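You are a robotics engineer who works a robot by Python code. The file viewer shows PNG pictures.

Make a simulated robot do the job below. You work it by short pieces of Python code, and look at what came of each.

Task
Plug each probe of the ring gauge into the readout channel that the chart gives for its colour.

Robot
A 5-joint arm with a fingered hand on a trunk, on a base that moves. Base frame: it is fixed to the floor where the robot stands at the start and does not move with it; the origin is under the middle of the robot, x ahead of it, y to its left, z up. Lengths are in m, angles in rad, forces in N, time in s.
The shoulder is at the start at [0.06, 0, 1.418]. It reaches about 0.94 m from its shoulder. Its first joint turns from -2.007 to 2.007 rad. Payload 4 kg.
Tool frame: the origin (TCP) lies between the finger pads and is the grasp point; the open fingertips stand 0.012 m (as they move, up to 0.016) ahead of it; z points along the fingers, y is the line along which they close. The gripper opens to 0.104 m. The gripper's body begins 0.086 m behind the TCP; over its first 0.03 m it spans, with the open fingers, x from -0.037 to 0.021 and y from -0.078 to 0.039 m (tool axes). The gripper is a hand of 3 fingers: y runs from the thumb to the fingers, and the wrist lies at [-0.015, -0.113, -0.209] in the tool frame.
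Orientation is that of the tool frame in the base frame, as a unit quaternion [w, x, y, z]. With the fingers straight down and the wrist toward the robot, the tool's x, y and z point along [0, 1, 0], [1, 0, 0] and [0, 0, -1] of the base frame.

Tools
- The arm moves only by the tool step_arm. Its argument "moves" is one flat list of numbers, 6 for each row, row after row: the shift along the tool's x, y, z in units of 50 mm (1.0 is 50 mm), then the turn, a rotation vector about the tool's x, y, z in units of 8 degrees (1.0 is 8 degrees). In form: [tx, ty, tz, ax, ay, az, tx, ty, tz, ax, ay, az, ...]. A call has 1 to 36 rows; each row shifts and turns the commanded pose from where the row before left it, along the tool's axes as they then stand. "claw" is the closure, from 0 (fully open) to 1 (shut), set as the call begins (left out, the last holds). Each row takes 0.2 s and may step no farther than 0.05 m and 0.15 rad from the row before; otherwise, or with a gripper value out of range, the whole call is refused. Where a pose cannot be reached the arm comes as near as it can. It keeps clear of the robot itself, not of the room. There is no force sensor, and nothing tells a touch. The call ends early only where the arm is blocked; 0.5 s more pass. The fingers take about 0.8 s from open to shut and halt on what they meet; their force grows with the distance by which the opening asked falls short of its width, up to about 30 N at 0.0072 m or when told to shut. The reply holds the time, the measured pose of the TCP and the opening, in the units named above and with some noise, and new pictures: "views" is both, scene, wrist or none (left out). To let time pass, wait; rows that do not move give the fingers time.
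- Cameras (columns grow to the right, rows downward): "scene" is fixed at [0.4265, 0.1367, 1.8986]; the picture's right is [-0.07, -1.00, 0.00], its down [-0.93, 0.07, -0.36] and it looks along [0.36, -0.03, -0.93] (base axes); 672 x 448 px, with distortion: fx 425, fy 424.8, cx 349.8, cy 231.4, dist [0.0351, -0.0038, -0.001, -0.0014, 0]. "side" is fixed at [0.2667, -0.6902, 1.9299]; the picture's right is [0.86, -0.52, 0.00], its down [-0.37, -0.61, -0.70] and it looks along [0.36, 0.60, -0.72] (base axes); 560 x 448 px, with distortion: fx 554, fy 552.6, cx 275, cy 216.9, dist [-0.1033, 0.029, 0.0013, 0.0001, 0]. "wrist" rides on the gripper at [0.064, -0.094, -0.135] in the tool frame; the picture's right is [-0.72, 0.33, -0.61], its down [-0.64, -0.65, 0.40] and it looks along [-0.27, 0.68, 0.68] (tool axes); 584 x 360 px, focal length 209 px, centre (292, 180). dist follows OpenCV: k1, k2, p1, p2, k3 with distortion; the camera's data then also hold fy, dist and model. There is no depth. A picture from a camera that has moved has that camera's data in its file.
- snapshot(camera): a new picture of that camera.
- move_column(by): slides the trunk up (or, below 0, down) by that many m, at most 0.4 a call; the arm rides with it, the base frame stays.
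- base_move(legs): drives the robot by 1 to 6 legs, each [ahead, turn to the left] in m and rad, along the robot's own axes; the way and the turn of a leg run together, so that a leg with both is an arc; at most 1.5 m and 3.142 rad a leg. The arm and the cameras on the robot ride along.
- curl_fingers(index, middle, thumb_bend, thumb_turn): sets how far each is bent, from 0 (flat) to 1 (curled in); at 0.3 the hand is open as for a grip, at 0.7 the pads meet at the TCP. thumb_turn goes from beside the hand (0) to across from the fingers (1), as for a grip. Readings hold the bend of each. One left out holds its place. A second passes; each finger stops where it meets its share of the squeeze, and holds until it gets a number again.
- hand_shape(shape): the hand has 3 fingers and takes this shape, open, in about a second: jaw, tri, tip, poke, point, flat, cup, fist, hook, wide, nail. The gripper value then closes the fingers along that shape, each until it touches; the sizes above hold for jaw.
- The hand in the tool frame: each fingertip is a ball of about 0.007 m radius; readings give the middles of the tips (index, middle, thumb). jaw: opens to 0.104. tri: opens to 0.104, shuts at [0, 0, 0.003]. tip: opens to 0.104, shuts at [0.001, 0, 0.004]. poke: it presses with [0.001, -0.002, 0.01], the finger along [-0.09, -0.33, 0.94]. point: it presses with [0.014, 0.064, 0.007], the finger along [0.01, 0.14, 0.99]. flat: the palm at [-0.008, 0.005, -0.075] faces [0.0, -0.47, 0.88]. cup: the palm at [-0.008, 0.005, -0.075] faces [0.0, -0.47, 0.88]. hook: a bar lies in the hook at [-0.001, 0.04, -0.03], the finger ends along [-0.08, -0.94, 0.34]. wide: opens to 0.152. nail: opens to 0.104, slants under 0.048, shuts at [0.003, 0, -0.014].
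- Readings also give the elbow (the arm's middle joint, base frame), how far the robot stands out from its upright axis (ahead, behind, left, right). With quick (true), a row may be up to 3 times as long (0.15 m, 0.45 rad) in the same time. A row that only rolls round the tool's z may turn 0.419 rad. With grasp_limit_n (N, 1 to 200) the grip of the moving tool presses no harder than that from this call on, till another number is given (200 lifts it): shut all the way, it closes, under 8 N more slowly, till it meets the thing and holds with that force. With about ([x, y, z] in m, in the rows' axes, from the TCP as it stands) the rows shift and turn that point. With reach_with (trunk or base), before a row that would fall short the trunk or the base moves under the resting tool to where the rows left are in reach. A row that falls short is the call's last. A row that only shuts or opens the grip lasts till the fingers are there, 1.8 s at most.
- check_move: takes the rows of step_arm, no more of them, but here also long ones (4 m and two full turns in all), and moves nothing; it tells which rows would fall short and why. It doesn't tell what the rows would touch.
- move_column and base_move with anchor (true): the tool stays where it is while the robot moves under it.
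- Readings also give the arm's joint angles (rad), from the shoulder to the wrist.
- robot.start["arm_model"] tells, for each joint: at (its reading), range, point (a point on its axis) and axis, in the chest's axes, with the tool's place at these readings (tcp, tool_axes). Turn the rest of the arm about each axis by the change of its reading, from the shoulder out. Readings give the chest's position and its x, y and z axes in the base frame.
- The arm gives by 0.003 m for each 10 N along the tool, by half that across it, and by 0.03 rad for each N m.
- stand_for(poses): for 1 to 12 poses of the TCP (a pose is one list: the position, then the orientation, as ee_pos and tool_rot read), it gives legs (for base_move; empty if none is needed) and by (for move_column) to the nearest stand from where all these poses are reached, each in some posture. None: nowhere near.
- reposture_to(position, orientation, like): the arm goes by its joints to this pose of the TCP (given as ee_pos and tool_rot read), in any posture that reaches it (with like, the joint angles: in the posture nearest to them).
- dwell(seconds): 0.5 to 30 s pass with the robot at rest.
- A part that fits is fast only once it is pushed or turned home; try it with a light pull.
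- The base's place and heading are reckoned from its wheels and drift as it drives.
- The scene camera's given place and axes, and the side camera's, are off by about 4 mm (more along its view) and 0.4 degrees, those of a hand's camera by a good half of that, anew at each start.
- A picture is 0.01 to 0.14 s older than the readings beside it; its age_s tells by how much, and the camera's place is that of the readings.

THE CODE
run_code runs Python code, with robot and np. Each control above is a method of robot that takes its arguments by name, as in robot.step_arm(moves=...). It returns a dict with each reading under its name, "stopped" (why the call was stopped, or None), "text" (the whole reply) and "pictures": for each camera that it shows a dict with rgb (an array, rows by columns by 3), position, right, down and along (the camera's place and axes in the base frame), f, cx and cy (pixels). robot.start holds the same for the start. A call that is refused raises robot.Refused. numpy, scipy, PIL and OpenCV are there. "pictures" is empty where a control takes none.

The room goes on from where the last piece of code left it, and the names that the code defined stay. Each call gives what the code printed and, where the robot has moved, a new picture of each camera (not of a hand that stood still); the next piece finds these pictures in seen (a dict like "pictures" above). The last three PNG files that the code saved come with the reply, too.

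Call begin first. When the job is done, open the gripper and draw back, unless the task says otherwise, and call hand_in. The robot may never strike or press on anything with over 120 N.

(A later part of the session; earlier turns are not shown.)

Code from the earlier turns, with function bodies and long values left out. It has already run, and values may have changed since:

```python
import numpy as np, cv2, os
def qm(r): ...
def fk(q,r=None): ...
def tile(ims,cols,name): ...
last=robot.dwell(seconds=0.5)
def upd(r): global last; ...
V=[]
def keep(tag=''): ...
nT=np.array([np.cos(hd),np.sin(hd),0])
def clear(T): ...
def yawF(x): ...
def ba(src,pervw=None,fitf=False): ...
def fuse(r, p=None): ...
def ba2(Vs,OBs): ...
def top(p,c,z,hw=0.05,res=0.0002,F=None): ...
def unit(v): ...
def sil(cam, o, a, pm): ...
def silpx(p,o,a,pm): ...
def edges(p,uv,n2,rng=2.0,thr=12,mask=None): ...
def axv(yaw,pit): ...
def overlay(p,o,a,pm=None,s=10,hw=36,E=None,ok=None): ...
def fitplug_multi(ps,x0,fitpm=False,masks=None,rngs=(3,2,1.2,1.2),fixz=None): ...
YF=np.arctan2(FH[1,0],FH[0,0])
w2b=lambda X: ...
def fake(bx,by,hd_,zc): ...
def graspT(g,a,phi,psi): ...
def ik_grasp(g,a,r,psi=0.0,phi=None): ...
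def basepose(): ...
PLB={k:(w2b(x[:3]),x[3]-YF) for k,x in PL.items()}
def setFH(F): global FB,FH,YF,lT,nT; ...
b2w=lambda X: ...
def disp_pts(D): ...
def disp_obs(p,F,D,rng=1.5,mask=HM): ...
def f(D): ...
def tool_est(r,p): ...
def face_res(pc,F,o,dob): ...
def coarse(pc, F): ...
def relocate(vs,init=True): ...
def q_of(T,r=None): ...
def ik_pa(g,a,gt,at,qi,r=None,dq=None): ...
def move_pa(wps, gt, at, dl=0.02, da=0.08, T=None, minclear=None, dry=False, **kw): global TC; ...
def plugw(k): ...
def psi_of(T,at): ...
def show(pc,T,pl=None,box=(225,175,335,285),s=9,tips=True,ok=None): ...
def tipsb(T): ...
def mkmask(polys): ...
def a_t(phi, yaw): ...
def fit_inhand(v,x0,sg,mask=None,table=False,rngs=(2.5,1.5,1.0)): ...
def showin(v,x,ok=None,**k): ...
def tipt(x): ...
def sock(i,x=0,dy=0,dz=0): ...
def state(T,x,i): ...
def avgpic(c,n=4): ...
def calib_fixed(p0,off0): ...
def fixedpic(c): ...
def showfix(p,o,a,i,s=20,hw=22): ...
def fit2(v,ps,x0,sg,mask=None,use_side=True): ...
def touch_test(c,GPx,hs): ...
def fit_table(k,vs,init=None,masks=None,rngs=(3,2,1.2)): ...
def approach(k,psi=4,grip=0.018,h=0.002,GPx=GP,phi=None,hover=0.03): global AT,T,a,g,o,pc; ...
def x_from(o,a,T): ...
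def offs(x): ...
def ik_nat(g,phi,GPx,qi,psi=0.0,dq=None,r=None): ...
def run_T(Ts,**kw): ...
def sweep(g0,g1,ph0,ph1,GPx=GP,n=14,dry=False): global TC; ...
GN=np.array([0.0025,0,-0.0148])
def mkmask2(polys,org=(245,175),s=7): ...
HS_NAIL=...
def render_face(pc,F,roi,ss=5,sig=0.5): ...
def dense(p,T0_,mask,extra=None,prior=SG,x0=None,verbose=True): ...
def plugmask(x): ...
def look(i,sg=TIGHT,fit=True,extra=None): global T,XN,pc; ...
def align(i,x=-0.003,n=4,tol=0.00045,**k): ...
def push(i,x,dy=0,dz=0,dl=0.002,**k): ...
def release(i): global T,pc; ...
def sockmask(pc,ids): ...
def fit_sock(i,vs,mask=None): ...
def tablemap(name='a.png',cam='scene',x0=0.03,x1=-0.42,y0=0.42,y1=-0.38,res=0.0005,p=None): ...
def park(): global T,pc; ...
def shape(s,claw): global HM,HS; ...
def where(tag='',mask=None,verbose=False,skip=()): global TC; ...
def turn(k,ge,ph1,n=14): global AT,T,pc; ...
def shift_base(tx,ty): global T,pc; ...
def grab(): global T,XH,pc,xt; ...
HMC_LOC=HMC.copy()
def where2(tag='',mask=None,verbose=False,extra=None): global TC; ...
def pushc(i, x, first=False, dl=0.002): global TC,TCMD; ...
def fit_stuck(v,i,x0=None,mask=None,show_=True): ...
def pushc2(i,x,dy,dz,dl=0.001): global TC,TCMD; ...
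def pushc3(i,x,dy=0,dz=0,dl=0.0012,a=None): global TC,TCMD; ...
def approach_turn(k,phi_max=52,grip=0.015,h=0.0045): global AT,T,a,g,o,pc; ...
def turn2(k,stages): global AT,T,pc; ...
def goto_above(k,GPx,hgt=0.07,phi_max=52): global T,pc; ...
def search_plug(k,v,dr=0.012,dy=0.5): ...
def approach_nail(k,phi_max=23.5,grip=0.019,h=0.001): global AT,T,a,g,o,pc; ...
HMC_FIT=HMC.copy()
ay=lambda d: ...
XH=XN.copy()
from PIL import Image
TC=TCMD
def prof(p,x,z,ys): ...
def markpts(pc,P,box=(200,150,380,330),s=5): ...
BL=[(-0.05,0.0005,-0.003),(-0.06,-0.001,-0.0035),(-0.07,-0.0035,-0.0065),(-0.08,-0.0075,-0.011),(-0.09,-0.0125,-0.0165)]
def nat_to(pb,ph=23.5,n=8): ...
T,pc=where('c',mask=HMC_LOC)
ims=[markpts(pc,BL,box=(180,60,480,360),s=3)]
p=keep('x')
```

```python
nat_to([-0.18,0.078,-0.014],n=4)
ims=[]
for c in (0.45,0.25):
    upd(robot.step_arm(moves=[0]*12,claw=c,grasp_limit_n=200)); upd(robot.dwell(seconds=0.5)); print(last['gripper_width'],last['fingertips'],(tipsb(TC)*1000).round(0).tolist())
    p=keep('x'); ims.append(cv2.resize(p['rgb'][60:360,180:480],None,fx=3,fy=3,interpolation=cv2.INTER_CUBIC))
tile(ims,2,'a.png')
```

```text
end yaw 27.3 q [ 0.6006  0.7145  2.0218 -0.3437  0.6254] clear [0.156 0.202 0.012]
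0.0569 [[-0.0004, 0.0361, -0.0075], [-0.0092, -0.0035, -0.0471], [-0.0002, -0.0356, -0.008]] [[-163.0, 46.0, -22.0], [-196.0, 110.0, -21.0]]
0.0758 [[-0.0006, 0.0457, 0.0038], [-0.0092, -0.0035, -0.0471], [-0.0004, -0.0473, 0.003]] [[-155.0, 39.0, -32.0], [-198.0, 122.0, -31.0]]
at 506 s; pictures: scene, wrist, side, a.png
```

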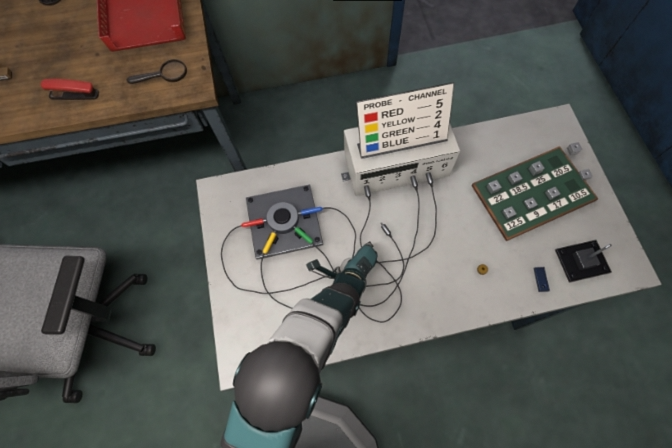

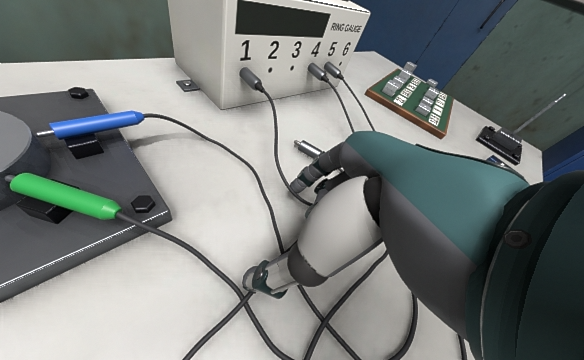

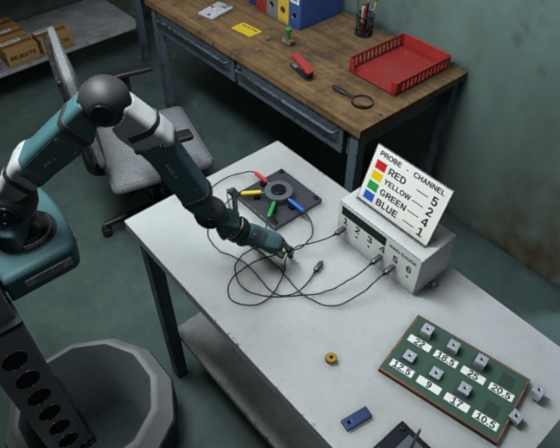

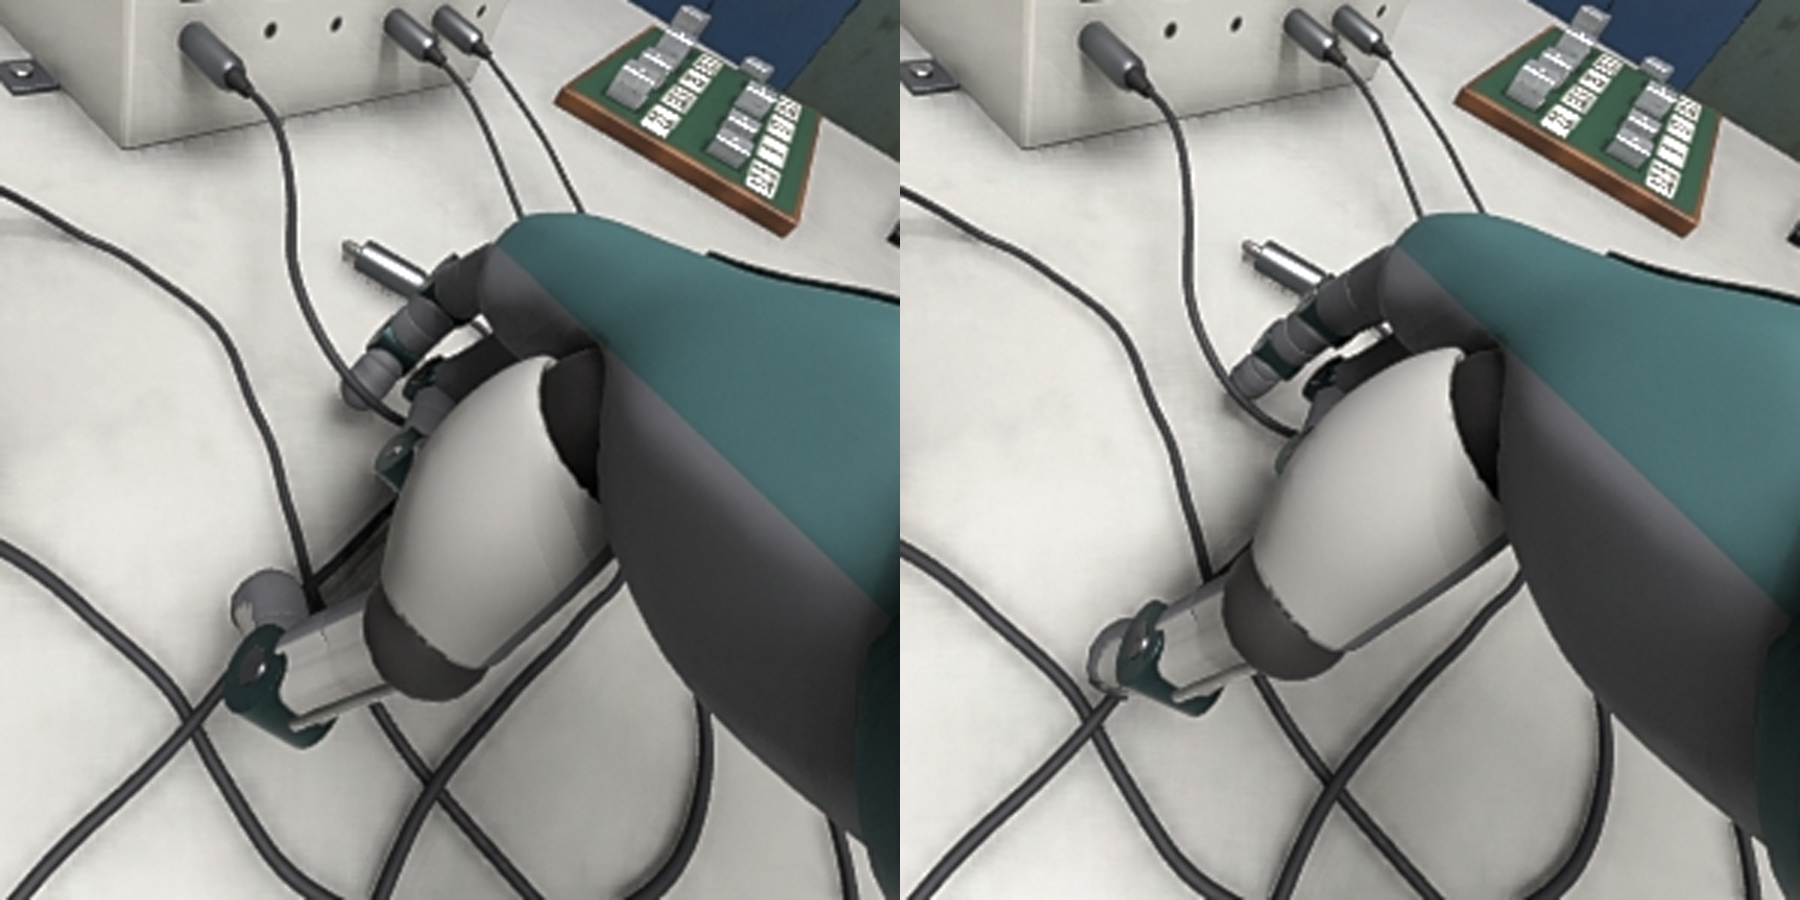

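```python
nat_to([-0.182,0.076,0.018],n=6); upd(robot.dwell(seconds=0.5))
p=keep('x'); Image.fromarray(cv2.resize(p['rgb'][60:360,180:480],None,fx=3,fy=3,interpolation=cv2.INTER_CUBIC)).save('a.png')
tablemap('b.png','side',y0=0.25,y1=-0.25)
```

```text
end yaw 27.0 q [ 0.6055  0.6307  2.0412 -0.2794  0.6254] clear [0.156 0.196 0.028]
at 508 s; pictures: scene, wrist, side, a.png, b.png
```

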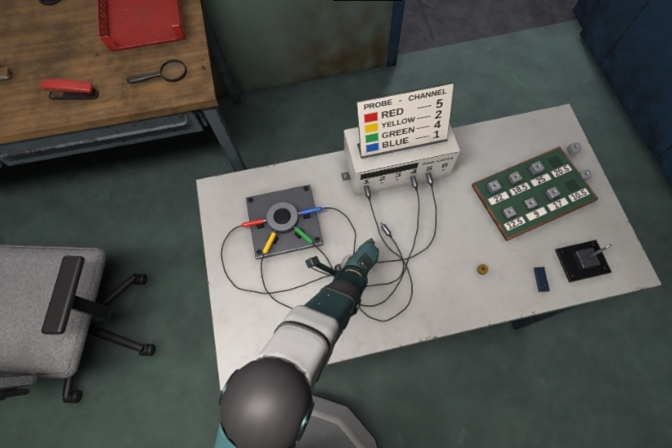

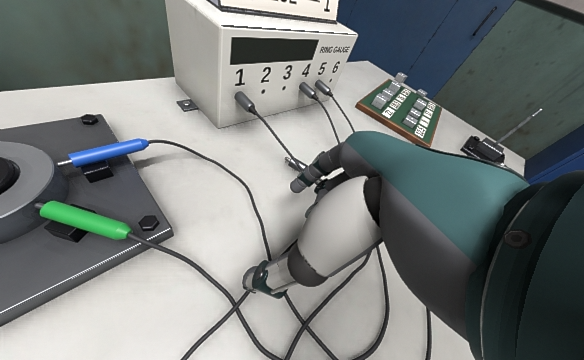

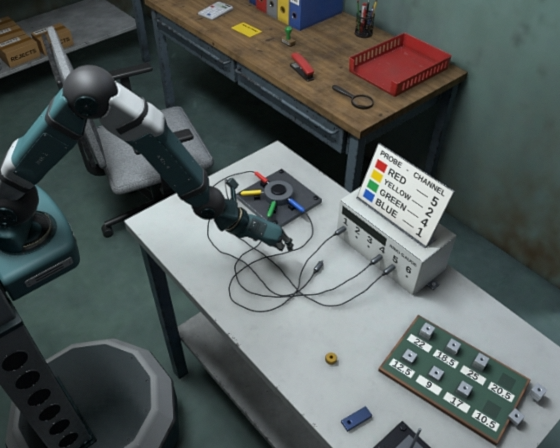

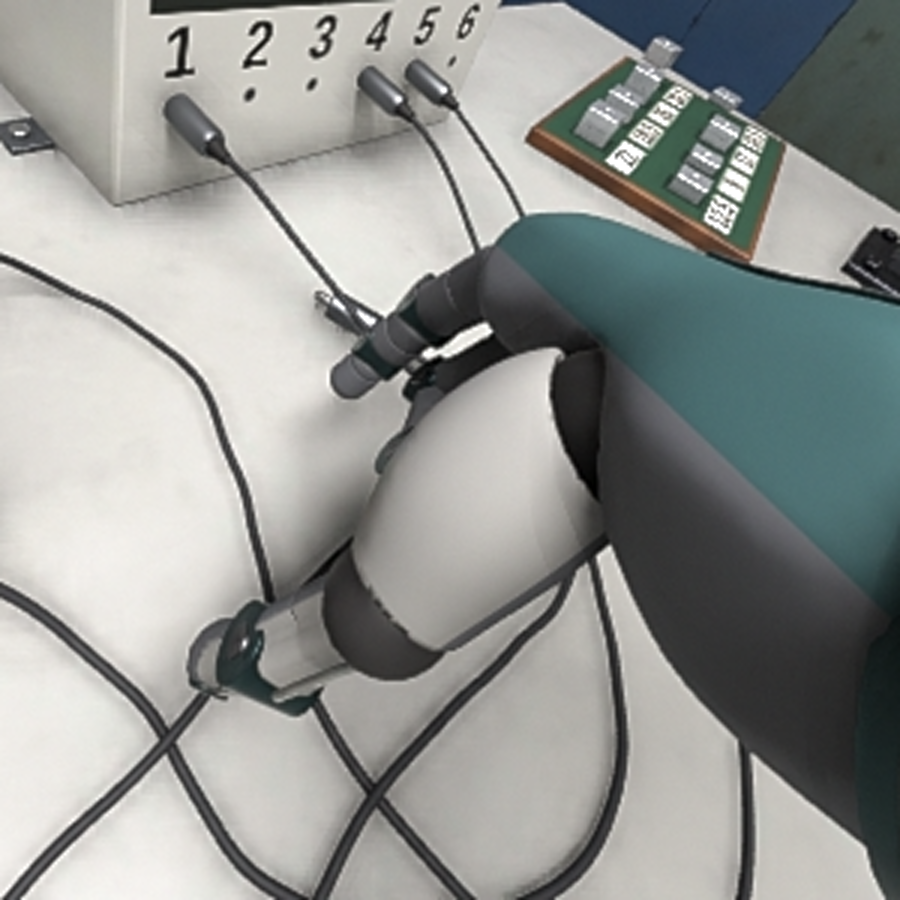

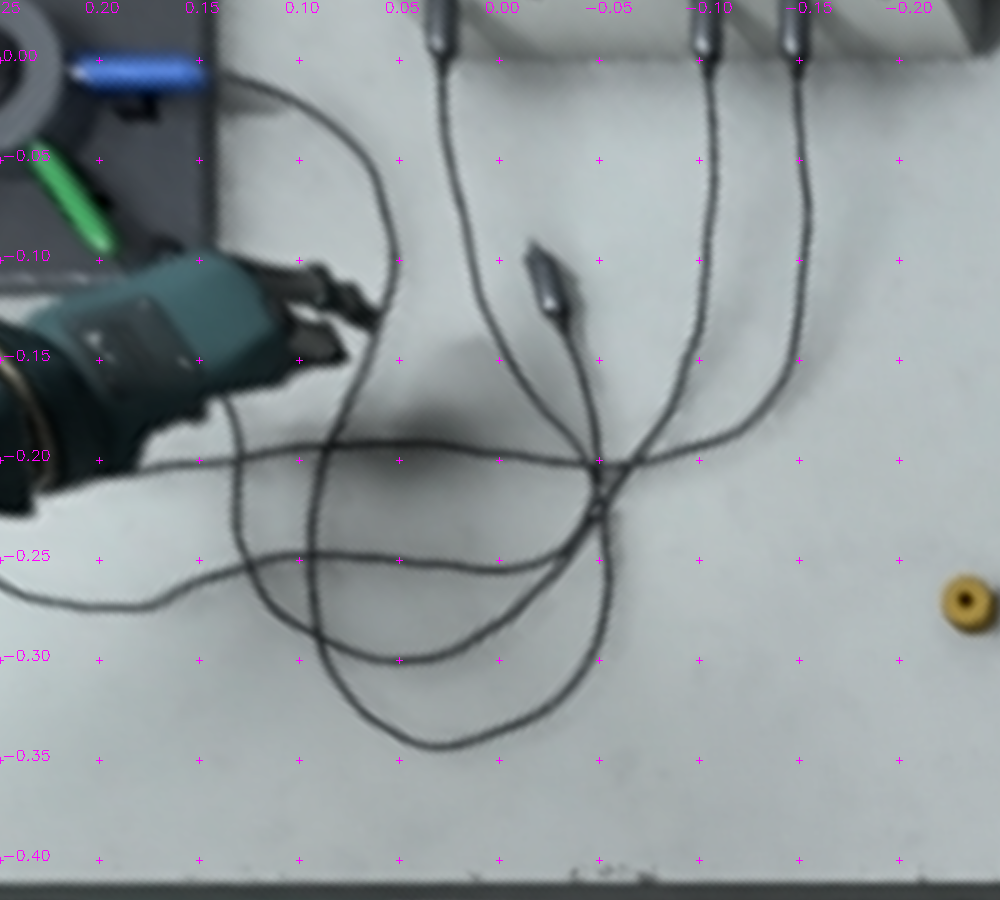

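```python
PS=fixedpic('scene'); PD=fixedpic('side')
for x in [-0.05,-0.06,-0.07,-0.08,-0.09,-0.10,-0.11,-0.12,-0.13,-0.14,-0.15,-0.16]:
    ys=np.arange(-0.018,0.02,0.0005); zs=np.arange(-0.049,0.008,0.0005)
    A=np.array([prof(PS,x,z,ys) for z in zs]); B=np.array([prof(PD,x,z,ys) for z in zs])
    A=1-A/np.median(A); B=1-B/np.median(B); S=np.clip(A,0,1)*np.clip(B,0,1)
    k=np.unravel_index(S.argmax(),S.shape); print(x,'y',ys[k[1]].round(4),'z',zs[k[0]].round(4),S.max().round(2))
nat_to([-0.16,0.03,0.035],n=4); shape('nail',0.76)
nat_to([-0.125,-0.035,0.02],n=6); upd(robot.dwell(seconds=0.5)); T,pc=where('y'); va=V[-1]
nat_to([-0.075,-0.056,0.012],n=5); upd(robot.dwell(seconds=0.5)); T,pc=where('y'); vb=V[-1]
print(PLB['Y']); im=fit_table('Y',[va]); o,a=plugw('Y')
tile([im,show(va['pc'],va['T'],(o,a),box=(220,150,380,310),s=5),show(vb['pc'],vb['T'],(o,a),box=(220,170,380,330),s=5)],3,'a.png')
```

```text
-0.05 y 0.0015 z -0.002 0.24
-0.06 y 0.001 z -0.0025 0.25
-0.07 y 0.001 z -0.0045 0.21
-0.08 y 0.0 z -0.0065 0.2
-0.09 y -0.0005 z -0.011 0.2
-0.1 y -0.002 z -0.0135 0.21
-0.11 y -0.018 z -0.0455 0.29
-0.12 y -0.0165 z 0.0075 0.25
-0.13 y -0.0135 z -0.0015 0.25
-0.14 y -0.0165 z 0.0005 0.23
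-0.15 y -0.0105 z -0.0285 0.22
-0.16 y -0.0145 z -0.0315 0.24
end yaw 24.6 q [ 0.6463  0.6673  1.8836 -0.1584  0.6254] clear [0.138 0.174 0.06 ]
nail 0.0248 [[0.0038, 0.0199, -0.0133], [-0.0092, -0.0035, -0.0471], [0.0019, -0.0213, -0.015]]
end yaw 22.1 q [ 0.6908  0.8332  1.6032 -0.0439  0.6254] clear [0.105 0.143 0.062]
end yaw 23.2 q [0.669  0.9729 1.3445 0.0751 0.627 ] clear [0.054 0.096 0.054]
(array([-0.1013, -0.0221, -0.0435]), np.float64(0.3232225015016891))
Y [-101.4  -21.8  -43.5] 17.7 err 0.03 31
at 516 s; pictures: scene, wrist, side
```

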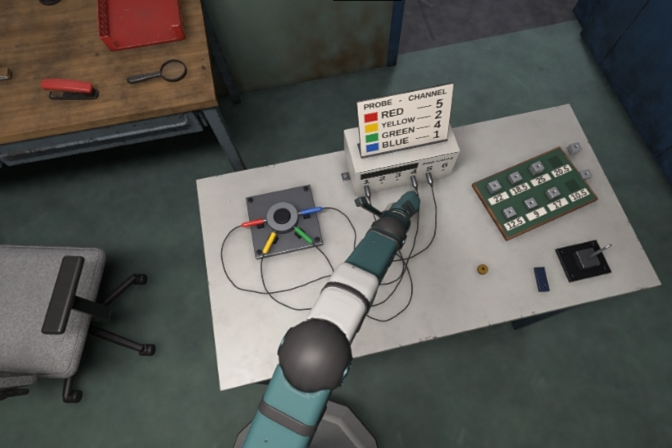

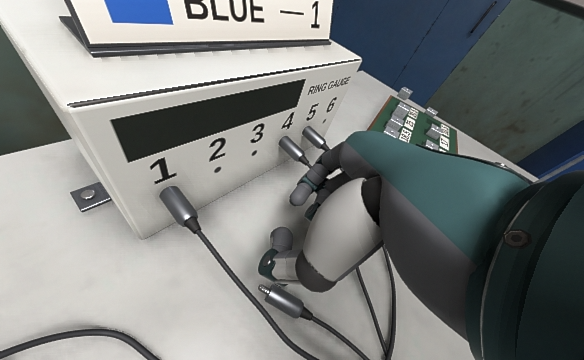

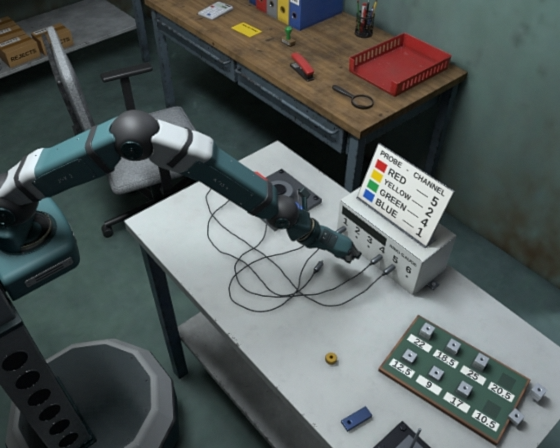

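```python
im=fit_table('Y',[va,vb]); o,a=plugw('Y')
tile([im,show(va['pc'],va['T'],(o,a),box=(220,150,380,310),s=5),show(vb['pc'],vb['T'],(o,a),box=(220,170,380,330),s=5)],3,'c.png')
g=o-0.019*a; ph=np.radians(23.5); AT=a_t(ph,0)
q,yw,e=ik_nat(g,ph,GN,qm(last)); ah=axv(yw,0); print(np.degrees(yw-YF), w2b(g))
la=np.cross([0,0,1],a)
W=[g+0.04*a-0.042*la+[0,0,0.03], g+0.04*a-0.042*la+[0,0,0.014], g+0.04*a+[0,0,0.014], g+0.015*a+[0,0,0.008], g+[0,0,0.0045]]
for w in W:
    q,yw_,e=ik_nat(w,ph,GN,q); Tg=fk(q); c=np.array([w2b(Tg[:3,:3]@h[:3]+Tg[:3,3]) for h in HS_NAIL])
    print((w2b(w)*1000).round(0),np.degrees(yw_-YF).round(1),clear(Tg))
    print('   ',[((ci*1000).round(0).tolist(),h[3]) for ci,h in zip(c,HS_NAIL) if ci[2]-h[3]<0.005])
```

```text
Y [-101.5  -21.7  -43.5] 18.6 err 0.11 69
22.845319233542156 [-0.1195 -0.0277 -0.0435]
[-68. -55. -13.] 23.7 (np.float64(0.047), np.float64(0.1), np.float64(0.028))
    [([-63.0, -65.0, -14.0], np.float64(0.008)), ([-74.0, -41.0, -12.0], np.float64(0.009)), ([-58.0, -83.0, -9.0], np.float64(0.01)), ([-59.0, -100.0, 10.0], np.float64(0.012)), ([-85.0, -18.0, -6.0], np.float64(0.011)), ([-77.0, -86.0, -3.0], np.float64(0.011))]
[-68. -55. -29.] 23.7 (np.float64(0.047), np.float64(0.106), np.float64(0.012))
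    [([-63.0, -65.0, -30.0], np.float64(0.008)), ([-74.0, -41.0, -28.0], np.float64(0.009)), ([-58.0, -83.0, -25.0], np.float64(0.01)), ([-59.0, -100.0, -6.0], np.float64(0.012)), ([-85.0, -18.0, -22.0], np.float64(0.011)), ([-77.0, -86.0, -19.0], np.float64(0.011)), ([-90.0, -81.0, 23.0], np.float64(0.03)), ([-100.0, -25.0, 12.0], np.float64(0.022))]
[-82. -15. -29.] 25.6 (np.float64(0.059), np.float64(0.117), np.float64(0.012))
    [([-76.0, -25.0, -30.0], np.float64(0.008)), ([-88.0, -1.0, -28.0], np.float64(0.009)), ([-70.0, -43.0, -25.0], np.float64(0.01)), ([-71.0, -60.0, -6.0], np.float64(0.012)), ([-99.0, 21.0, -22.0], np.float64(0.011)), ([-89.0, -46.0, -19.0], np.float64(0.011)), ([-103.0, -42.0, 23.0], np.float64(0.03)), ([-115.0, 14.0, 12.0], np.float64(0.022))]
[-105.  -23.  -35.] 23.9 (np.float64(0.084), np.float64(0.142), np.float64(0.006))
    [([-100.0, -34.0, -36.0], np.float64(0.008)), ([-111.0, -9.0, -34.0], np.float64(0.009)), ([-95.0, -51.0, -31.0], np.float64(0.01)), ([-96.0, -68.0, -12.0], np.float64(0.012)), ([-122.0, 13.0, -28.0], np.float64(0.011)), ([-114.0, -54.0, -25.0], np.float64(0.011)), ([-127.0, -49.0, 17.0], np.float64(0.03)), ([-138.0, 7.0, 6.0], np.float64(0.022))]
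[-120.  -28.  -39.] 22.8 (np.float64(0.099), np.float64(0.157), np.float64(0.003))
    [([-114.0, -38.0, -40.0], np.float64(0.008)), ([-125.0, -14.0, -38.0], np.float64(0.009)), ([-109.0, -56.0, -34.0], np.float64(0.01)), ([-111.0, -73.0, -16.0], np.float64(0.012)), ([-136.0, 9.0, -31.0], np.float64(0.011)), ([-128.0, -59.0, -29.0], np.float64(0.011)), ([-142.0, -54.0, 13.0], np.float64(0.03)), ([-151.0, 2.0, 3.0], np.float64(0.022)), ([-173.0, -23.0, 39.0], np.float64(0.036))]
at 516 s; pictures: none, as the robot has not moved
```

```python
def nat_w(w,ph=23.5,n=8):
    g0=TC[:3,:3]@GN+TC[:3,3]; return sweep(g0,w,np.radians(ph),np.radians(ph),GPx=GN,n=n)
nat_w(g+0.038*a-0.042*la+[0,0,0.035],n=3); nat_w(g+0.038*a-0.042*la+[0,0,0.017],n=4); upd(robot.dwell(seconds=0.5)); T,pc=where('y')
ims=[show(pc,T,(o,a),box=(200,160,380,340),s=4)]
nat_w(g+0.036*a+[0,0,0.017],n=8); upd(robot.dwell(seconds=0.5)); T,pc=where('y'); ims.append(show(pc,T,(o,a),box=(200,160,380,340),s=4))
tile(ims,2,'a.png'); print((tipsb(T)*1000).round(1).tolist()); fit_sock(1,V[-1:])
```

```text
end yaw 23.5 q [0.6641 1.0225 1.3136 0.0564 0.6267] clear [0.049 0.098 0.033]
end yaw 23.5 q [0.6641 1.0602 1.299  0.0334 0.6267] clear [0.049 0.101 0.015]
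end yaw 25.1 q [ 0.6341  0.9766  1.4795 -0.0635  0.6286] clear [0.05  0.107 0.015]
[[-73.6, -33.2, -29.4], [-93.4, 3.0, -28.5]]
socket 1 plug front mm [-0.89 -0.18 -0.12] yaw,pitch [-4.1 -2.2] n 42
at 522 s; pictures: scene, wrist, side, a.png
```

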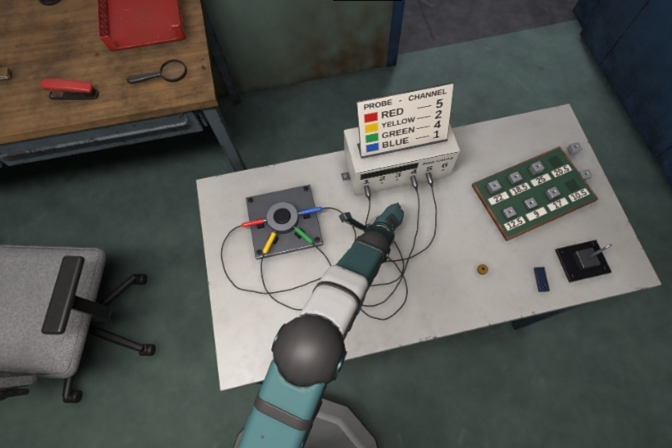

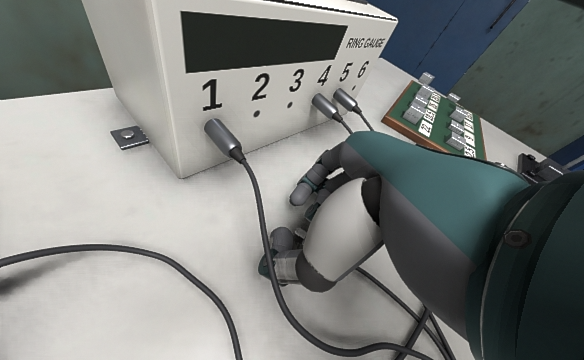

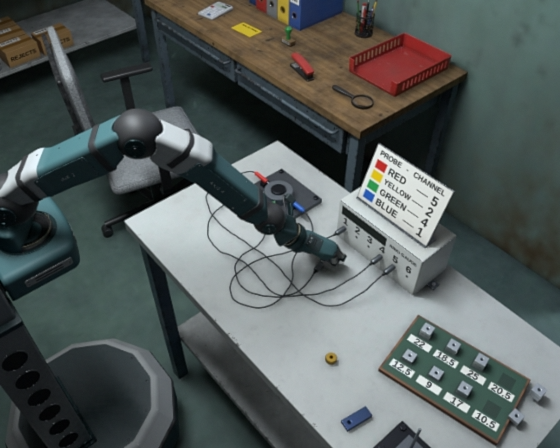

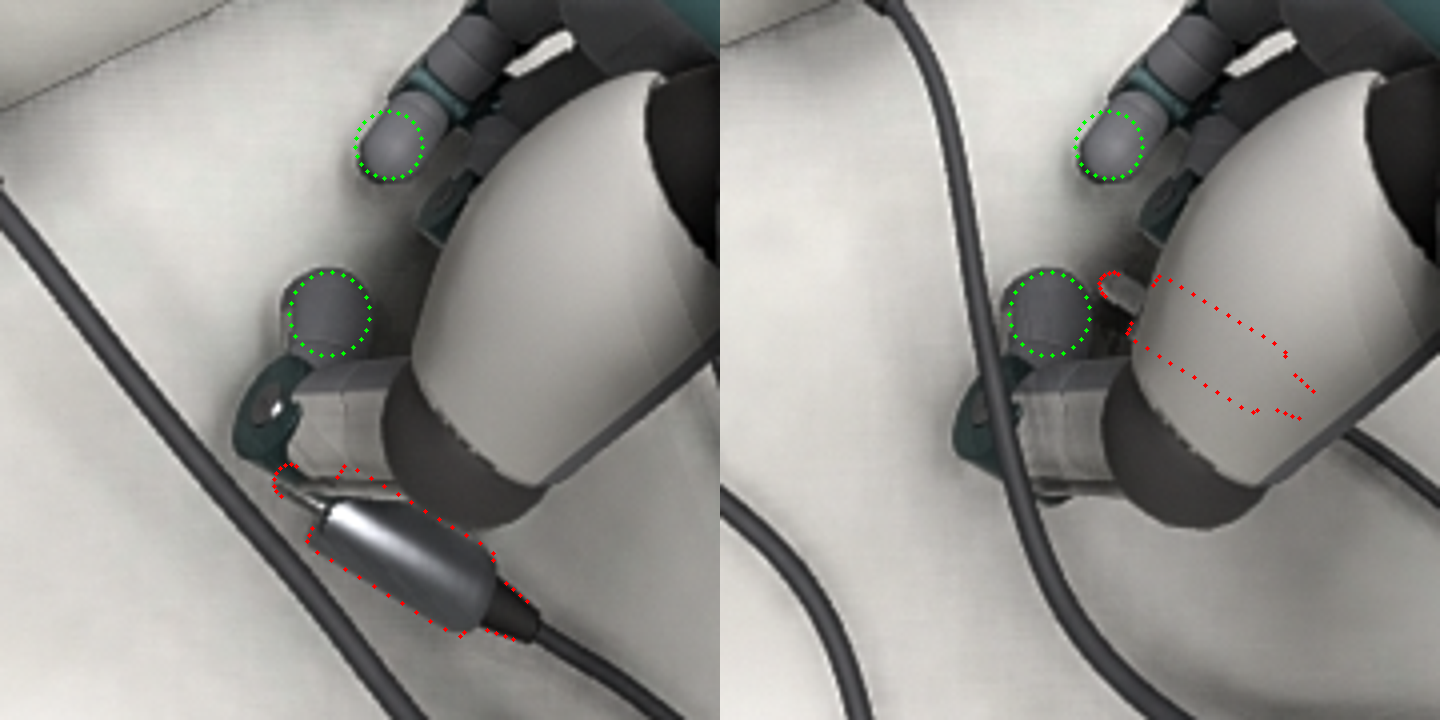

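```python
nat_w(g+0.018*a+[0,0,0.010],n=4); upd(robot.dwell(seconds=0.5)); T,pc=where('y'); ims=[show(pc,T,(o,a),box=(220,160,360,300),s=4)]
move_pa([(g+[0,0,0.0045],ah)],GN,AT,dl=0.005); upd(robot.dwell(seconds=0.5)); T,pc=where('y'); ims.append(show(pc,T,(o,a),box=(220,160,360,300),s=4))
print('tips rel grip',((tipsb(T)-w2b(g))*1000).round(1).tolist())
move_pa([(g+[0,0,0.001],ah)],GN,AT,dl=0.005); upd(robot.dwell(seconds=0.5)); T,pc=where('y'); ims.append(show(pc,T,(o,a),box=(220,160,360,300),s=4))
print('psi',psi_of(T,AT).round(1),'tips rel grip',((tipsb(T)-w2b(g))*1000).round(1).tolist(),last['fingertips'])
PLB_old=PLB['Y']; fit_table('Y',V[-1:],rngs=(3,2,1.2)); o,a=plugw('Y'); print(x_from(o,a,T))
tile(ims,3,'a.png')
```

```text
end yaw 23.8 q [ 0.6556  0.969   1.5242 -0.1008  0.6287] clear [0.061 0.119 0.008]
tips rel grip [[8.7, -17.4, 4.3], [-9.7, 19.6, 4.8]]
psi 0.1 tips rel grip [[9.6, -17.4, 1.8], [-7.5, 18.9, 2.6]] [[0.0038, 0.0199, -0.0133], [-0.0092, -0.0035, -0.0471], [0.0026, -0.0201, -0.0147]]
Y [-101.5  -22.2  -43.5] 18.9 err 0.11 33
[ 0.0183  0.0021 -0.005   0.4109  0.0683]
at 526 s; pictures: scene, wrist, side, a.png
```

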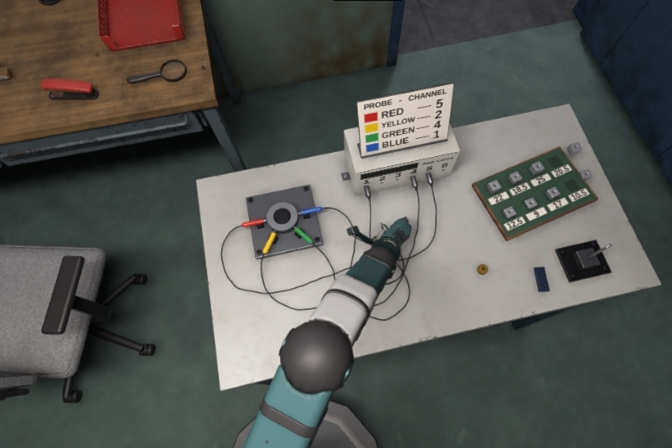

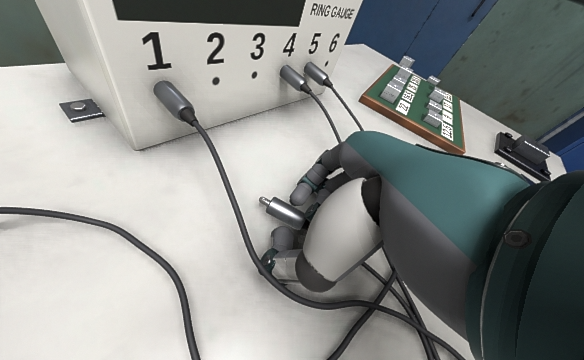

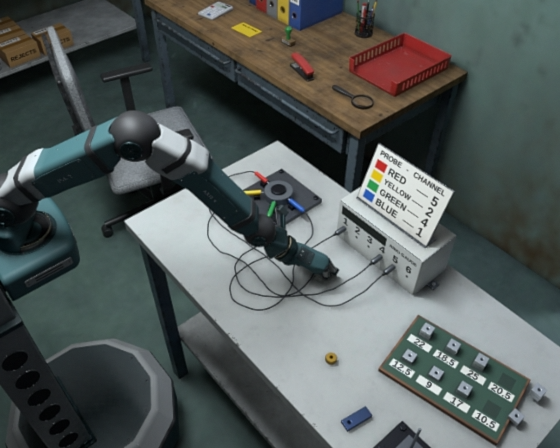

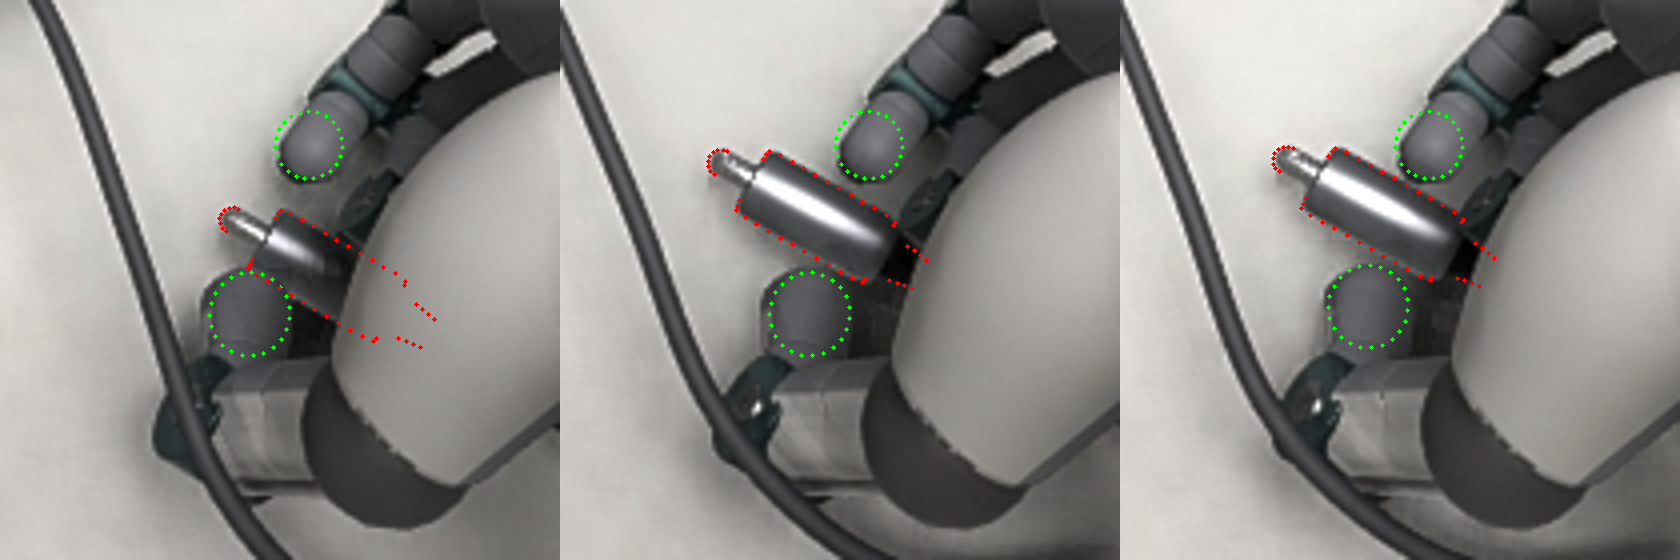

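```python
HMC=HMC_LOC.copy(); ims=grab(); HMC=HMC_FIT.copy(); tile(ims,2,'a.png'); print(XH,ims[0].shape)
```

```text
0.0087 [0.74, 0.96, 0.5, 1.0] [[0.0026, 0.0106, -0.0138], [-0.0094, -0.0033, -0.0519], [0.0032, -0.0142, -0.0145]]
tips z [1.5611 2.4236]
inhand o [18.7 -0.6 -5.1] phi,yaw [25.3  3.6] tip [27.9  0.  -0.8] n 22 rms 0.63 sd [0.1 0.1 0.2] [1.  0.7]
inhand o [18.6 -0.6 -4.9] phi,yaw [26.8  4.4] tip [27.7  0.2 -0.4] n 21 rms 0.62 sd [0.1 0.3 0.4] [0.9 0.7]
  t 530.2 0.0071 [0.75, 1.0, 0.5, 1.0] [0.0024, 0.0094, -0.0144] [0.0034, -0.0143, -0.0145]
inhand o [18.4 -1.1 -4.7] phi,yaw [27.5  3.6] tip [27.5 -0.4 -0. ] n 21 rms 0.56 sd [0.2 0.4 0.6] [0.9 0.6]
  t 533.2 0.0071 [0.75, 1.0, 0.5, 1.0] [0.0024, 0.0094, -0.0144] [0.0034, -0.0143, -0.0145]
inhand o [18.4 -1.  -4.7] phi,yaw [27.6  3.6] tip [27.4 -0.4  0.1] n 21 rms 0.6 sd [0.2 0.5 0.6] [0.9 0.7]
[ 0.0184 -0.001  -0.0047  0.4814  0.0635] (630, 630, 3)
at 533 s; pictures: scene, wrist, side, a.png
```

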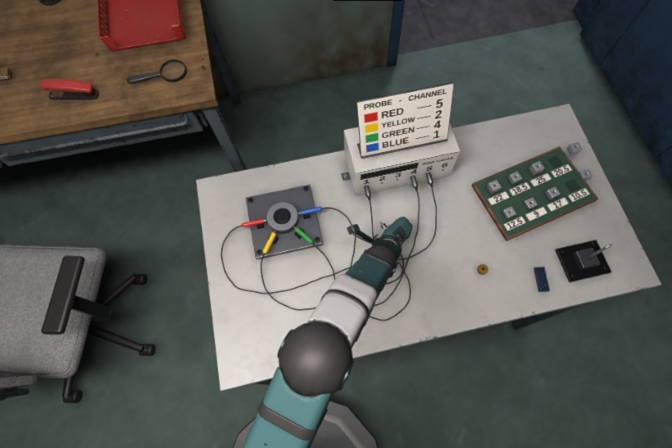

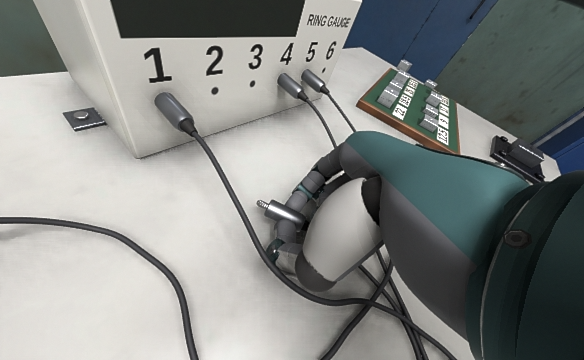

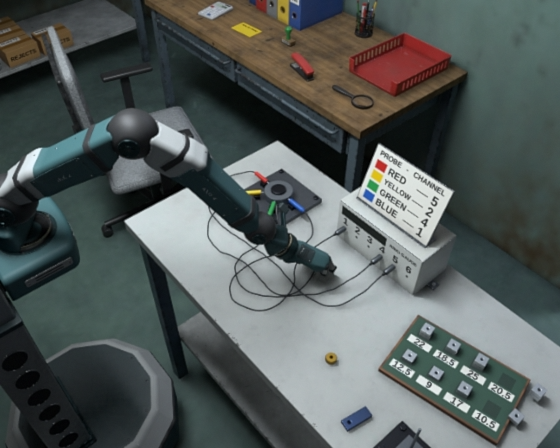

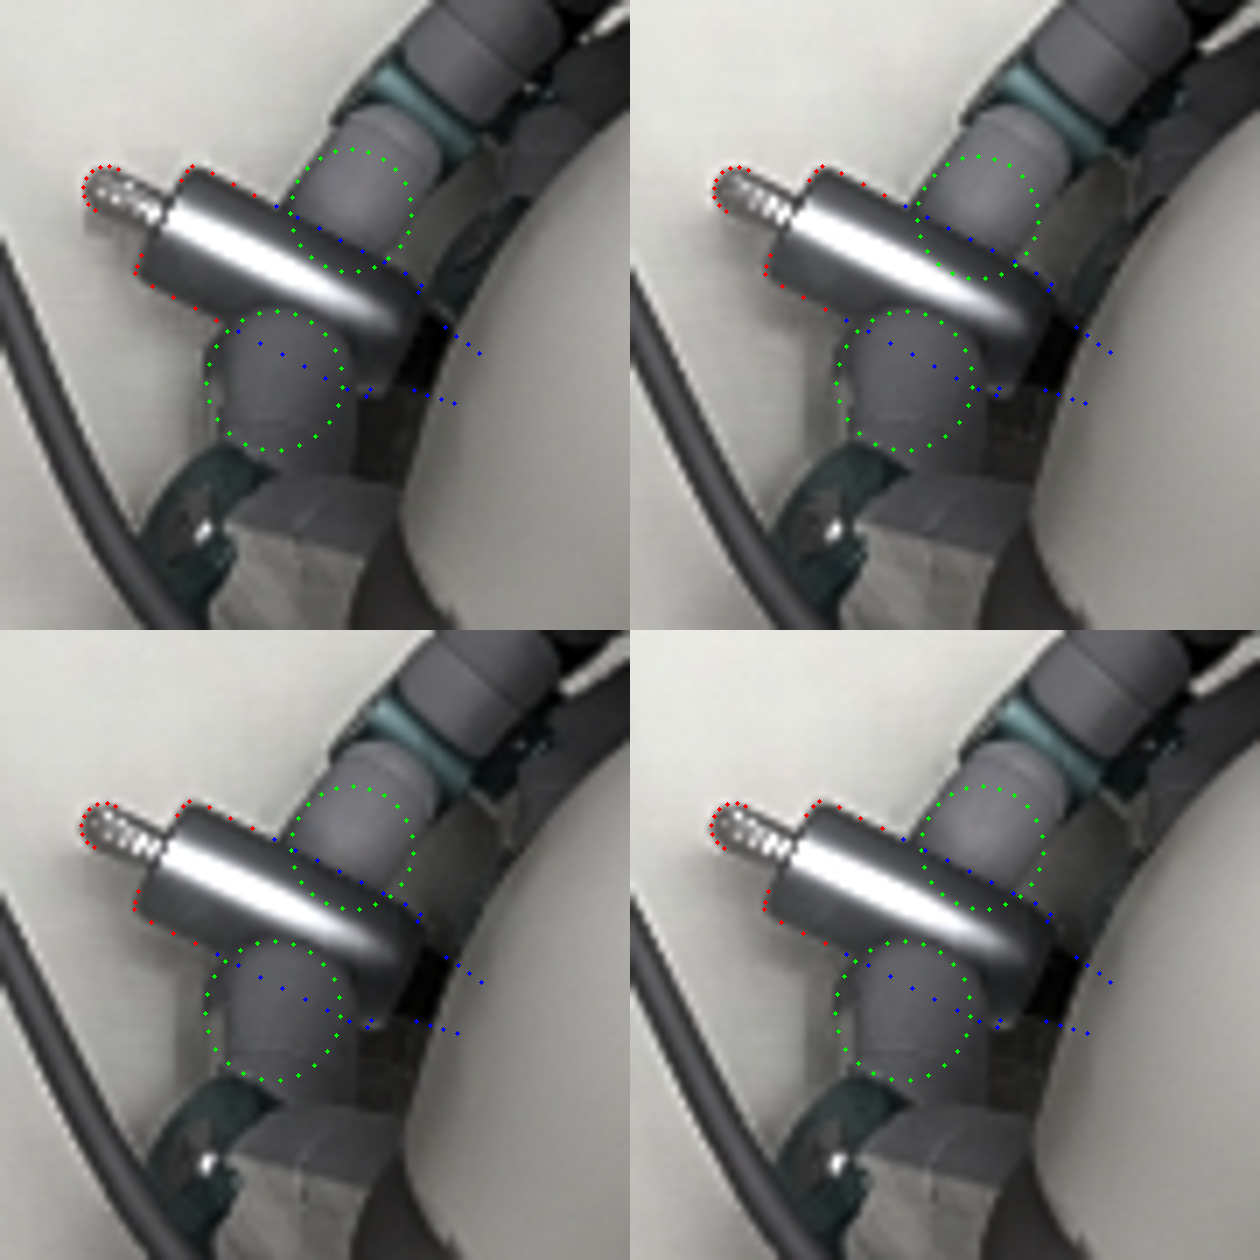

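```python
at=a_t(*XH[3:]); tp=TC[:3,:3]@tipt(XH)+TC[:3,3]; ac=TC[:3,:3]@at; print(w2b(tp))
W=[(b2w([-0.088,-0.050,-0.026]),ay(19)),(b2w([-0.080,-0.056,0.0]),ay(12)),(b2w([-0.068,-0.052,0.012]),ay(0))]
move_pa(W,tipt(XH),at,dl=0.008,da=0.05,dry=True)
move_pa(W,tipt(XH),at,dl=0.008,da=0.05,minclear=(0.02,0.03,0.003))
t,im=look(2); Image.fromarray(im).save('a.png'); print(XH,XN)
```

```text
[-0.0926 -0.017  -0.0362]
rows 18 clear [0.087 0.126 0.009] q [0.6892 0.9523 1.3244 0.3038 1.0423]
inhand o [18.5 -1.2 -4.7] phi,yaw [26.6  3.2] tip [27.7 -0.6 -0.2] n 28 rms 1.14 sd [0.1 0.3 0.4] [0.8 0.5]
tip rel socket mm [-66.9  -10.56  10.73] yaw,pitch deg [0.2 0.9] psi 17.2
   t 537.5 width 0.0071 [0.0024, 0.0094, -0.0144] [0.0034, -0.0143, -0.0145]
[ 0.0184 -0.001  -0.0047  0.4814  0.0635] [ 0.0185 -0.0012 -0.0047  0.4646  0.0556]
at 538 s; pictures: scene, wrist, side, a.png
```

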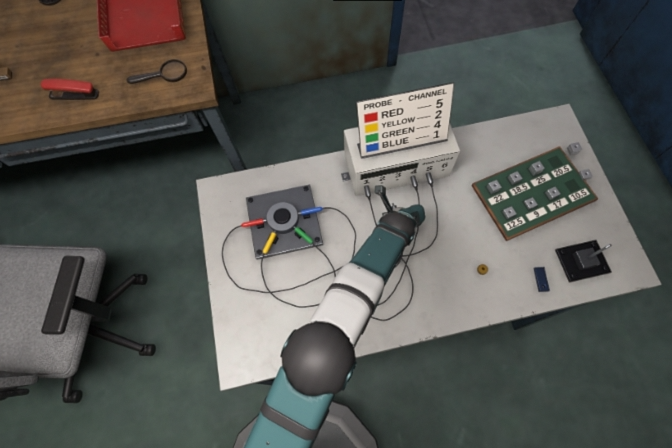

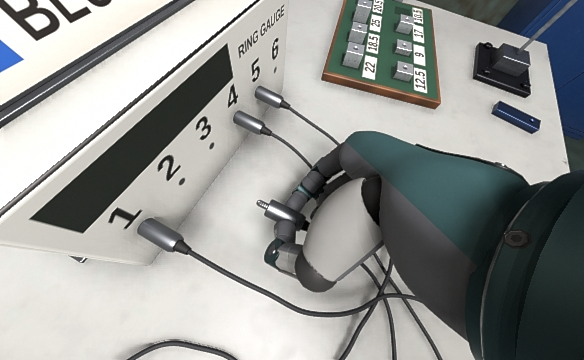

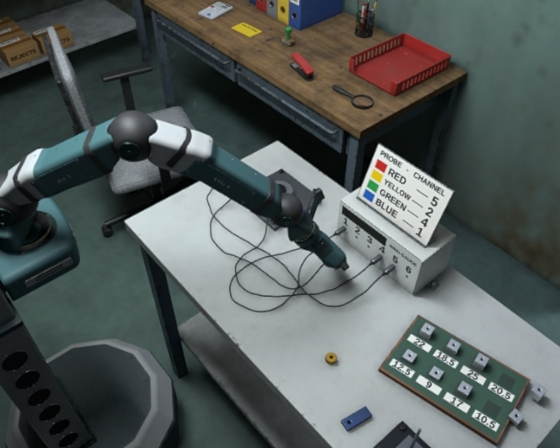

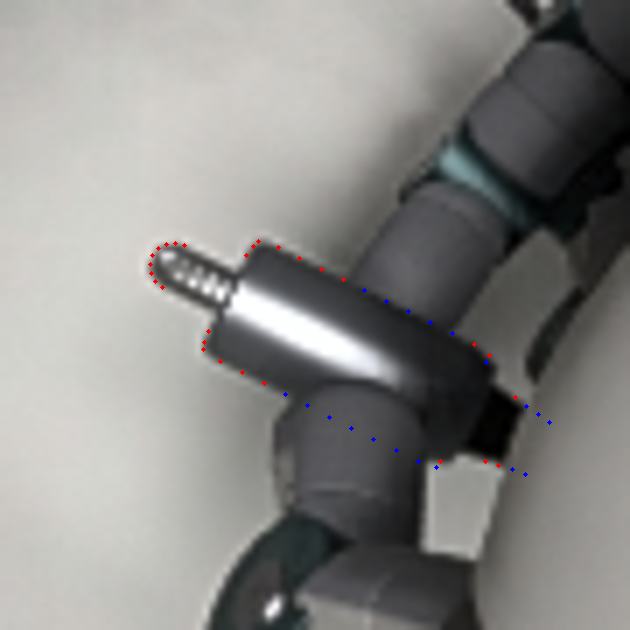

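```python
XH=XN.copy(); XH[:3]+=[0.00012,-0.0002,-0.0002]; at=a_t(*XH[3:])
W=[(sock(2,-0.04,-0.003,0.009),nT),(sock(2,-0.02,0,0.004),nT),(sock(2,-0.010,0,0.001),nT)]
Ts=move_pa(W,tipt(XH),at,dl=0.007,da=0.05,dry=True)
Te=move_pa(W+[(sock(2,0.012,0,0.0),nT)],tipt(XH),at,dl=0.007,da=0.05,dry=True)[-1]
print([((w2b(Te[:3,:3]@h[:3]+Te[:3,3])*1000).round(0).tolist(),h[3]) for h in HS_NAIL[:8]])
move_pa(W,tipt(XH),at,dl=0.007,da=0.05,minclear=(0.01,0.03,0.003))
t,im=look(2); Image.fromarray(im).save('a.png'); print(XH,XN)
```

```text
rows 9 clear [0.029 0.065 0.036] q [0.6295 1.1171 1.0138 0.502  1.1139]
rows 13 clear [0.007 0.044 0.035] q [0.6124 1.1957 0.8584 0.5856 1.1334]
[([-16.0, -56.0, -4.0], np.float64(0.008)), ([-18.0, -31.0, 7.0], np.float64(0.009)), ([-17.0, -75.0, -6.0], np.float64(0.01)), ([-25.0, -96.0, 5.0], np.float64(0.012)), ([-20.0, -10.0, 22.0], np.float64(0.011)), ([-36.0, -72.0, -1.0], np.float64(0.011)), ([-50.0, -79.0, 41.0], np.float64(0.03)), ([-39.0, -24.0, 53.0], np.float64(0.022))]
inhand o [18.7 -1.4 -4.9] phi,yaw [26.4  2.9] tip [27.8 -0.9 -0.4] n 27 rms 1.24 sd [0.1 0.3 0.4] [0.8 0.5]
tip rel socket mm [-10.44   0.67   0.29] yaw,pitch deg [0.2 0.4] psi 20.6
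   t 540.2 width 0.007 [0.0024, 0.0094, -0.0144] [0.0034, -0.0143, -0.0145]
[ 0.0187 -0.0014 -0.0049  0.4646  0.0556] [ 0.0187 -0.0014 -0.0049  0.4612  0.0508]
at 540 s; pictures: scene, wrist, side, a.png
```

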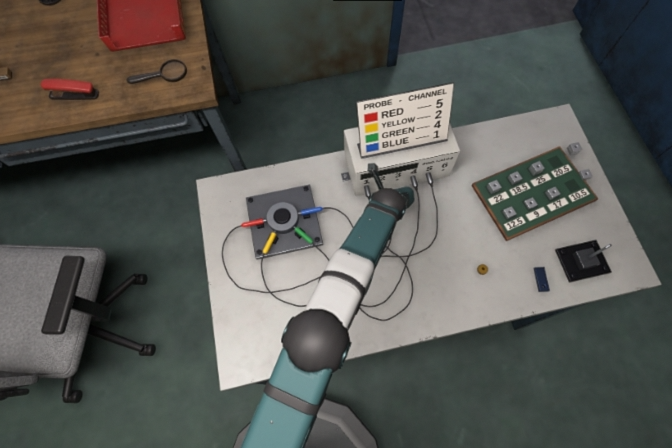

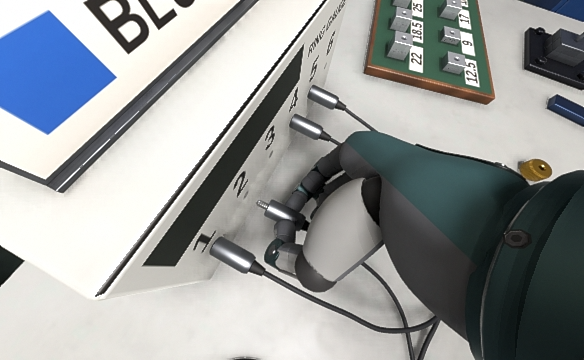

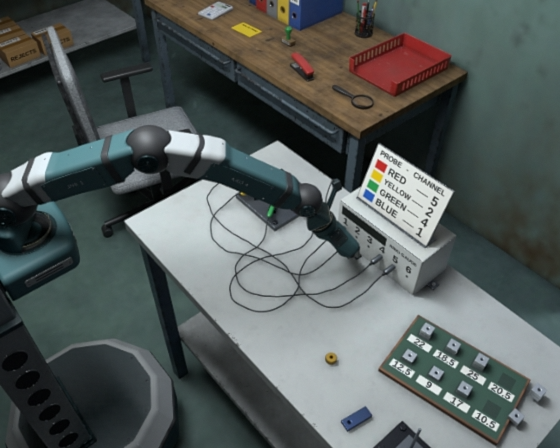

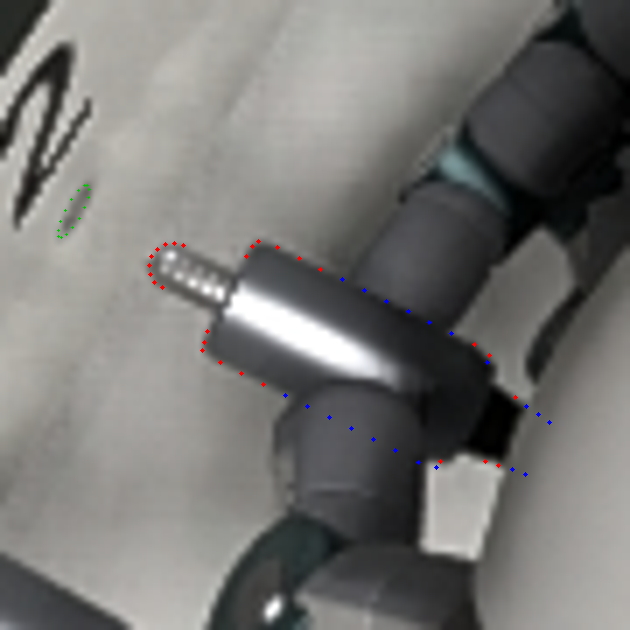

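```python
XH=XN.copy(); ims=align(2,x=-0.003,n=4,tol=0.0005); tile(ims[-2:],2,'a.png'); print(XN)
```

```text
inhand o [18.7 -1.1 -4.6] phi,yaw [25.9  2.5] tip [27.9 -0.7 -0.1] n 27 rms 0.67 sd [0.1 0.3 0.4] [0.8 0.5]
tip rel socket mm [-3.57 -0.09  0.39] yaw,pitch deg [0.3 0.6] psi 21.1
   t 541.4 width 0.007 [0.0024, 0.0094, -0.0144] [0.0034, -0.0143, -0.0145]
inhand o [18.6 -0.8 -4.1] phi,yaw [25.7  2.5] tip [27.8 -0.4  0.3] n 28 rms 0.97 sd [0.2 0.4 0.6] [0.8 0.6]
tip rel socket mm [-2.53 -0.4  -0.56] yaw,pitch deg [0.2 0.5] psi 21.4
   t 542.6 width 0.007 [0.0024, 0.0094, -0.0144] [0.0034, -0.0143, -0.0145]
[ 0.0186 -0.0008 -0.0041  0.4486  0.0428]
at 543 s; pictures: scene, wrist, side, a.png
```

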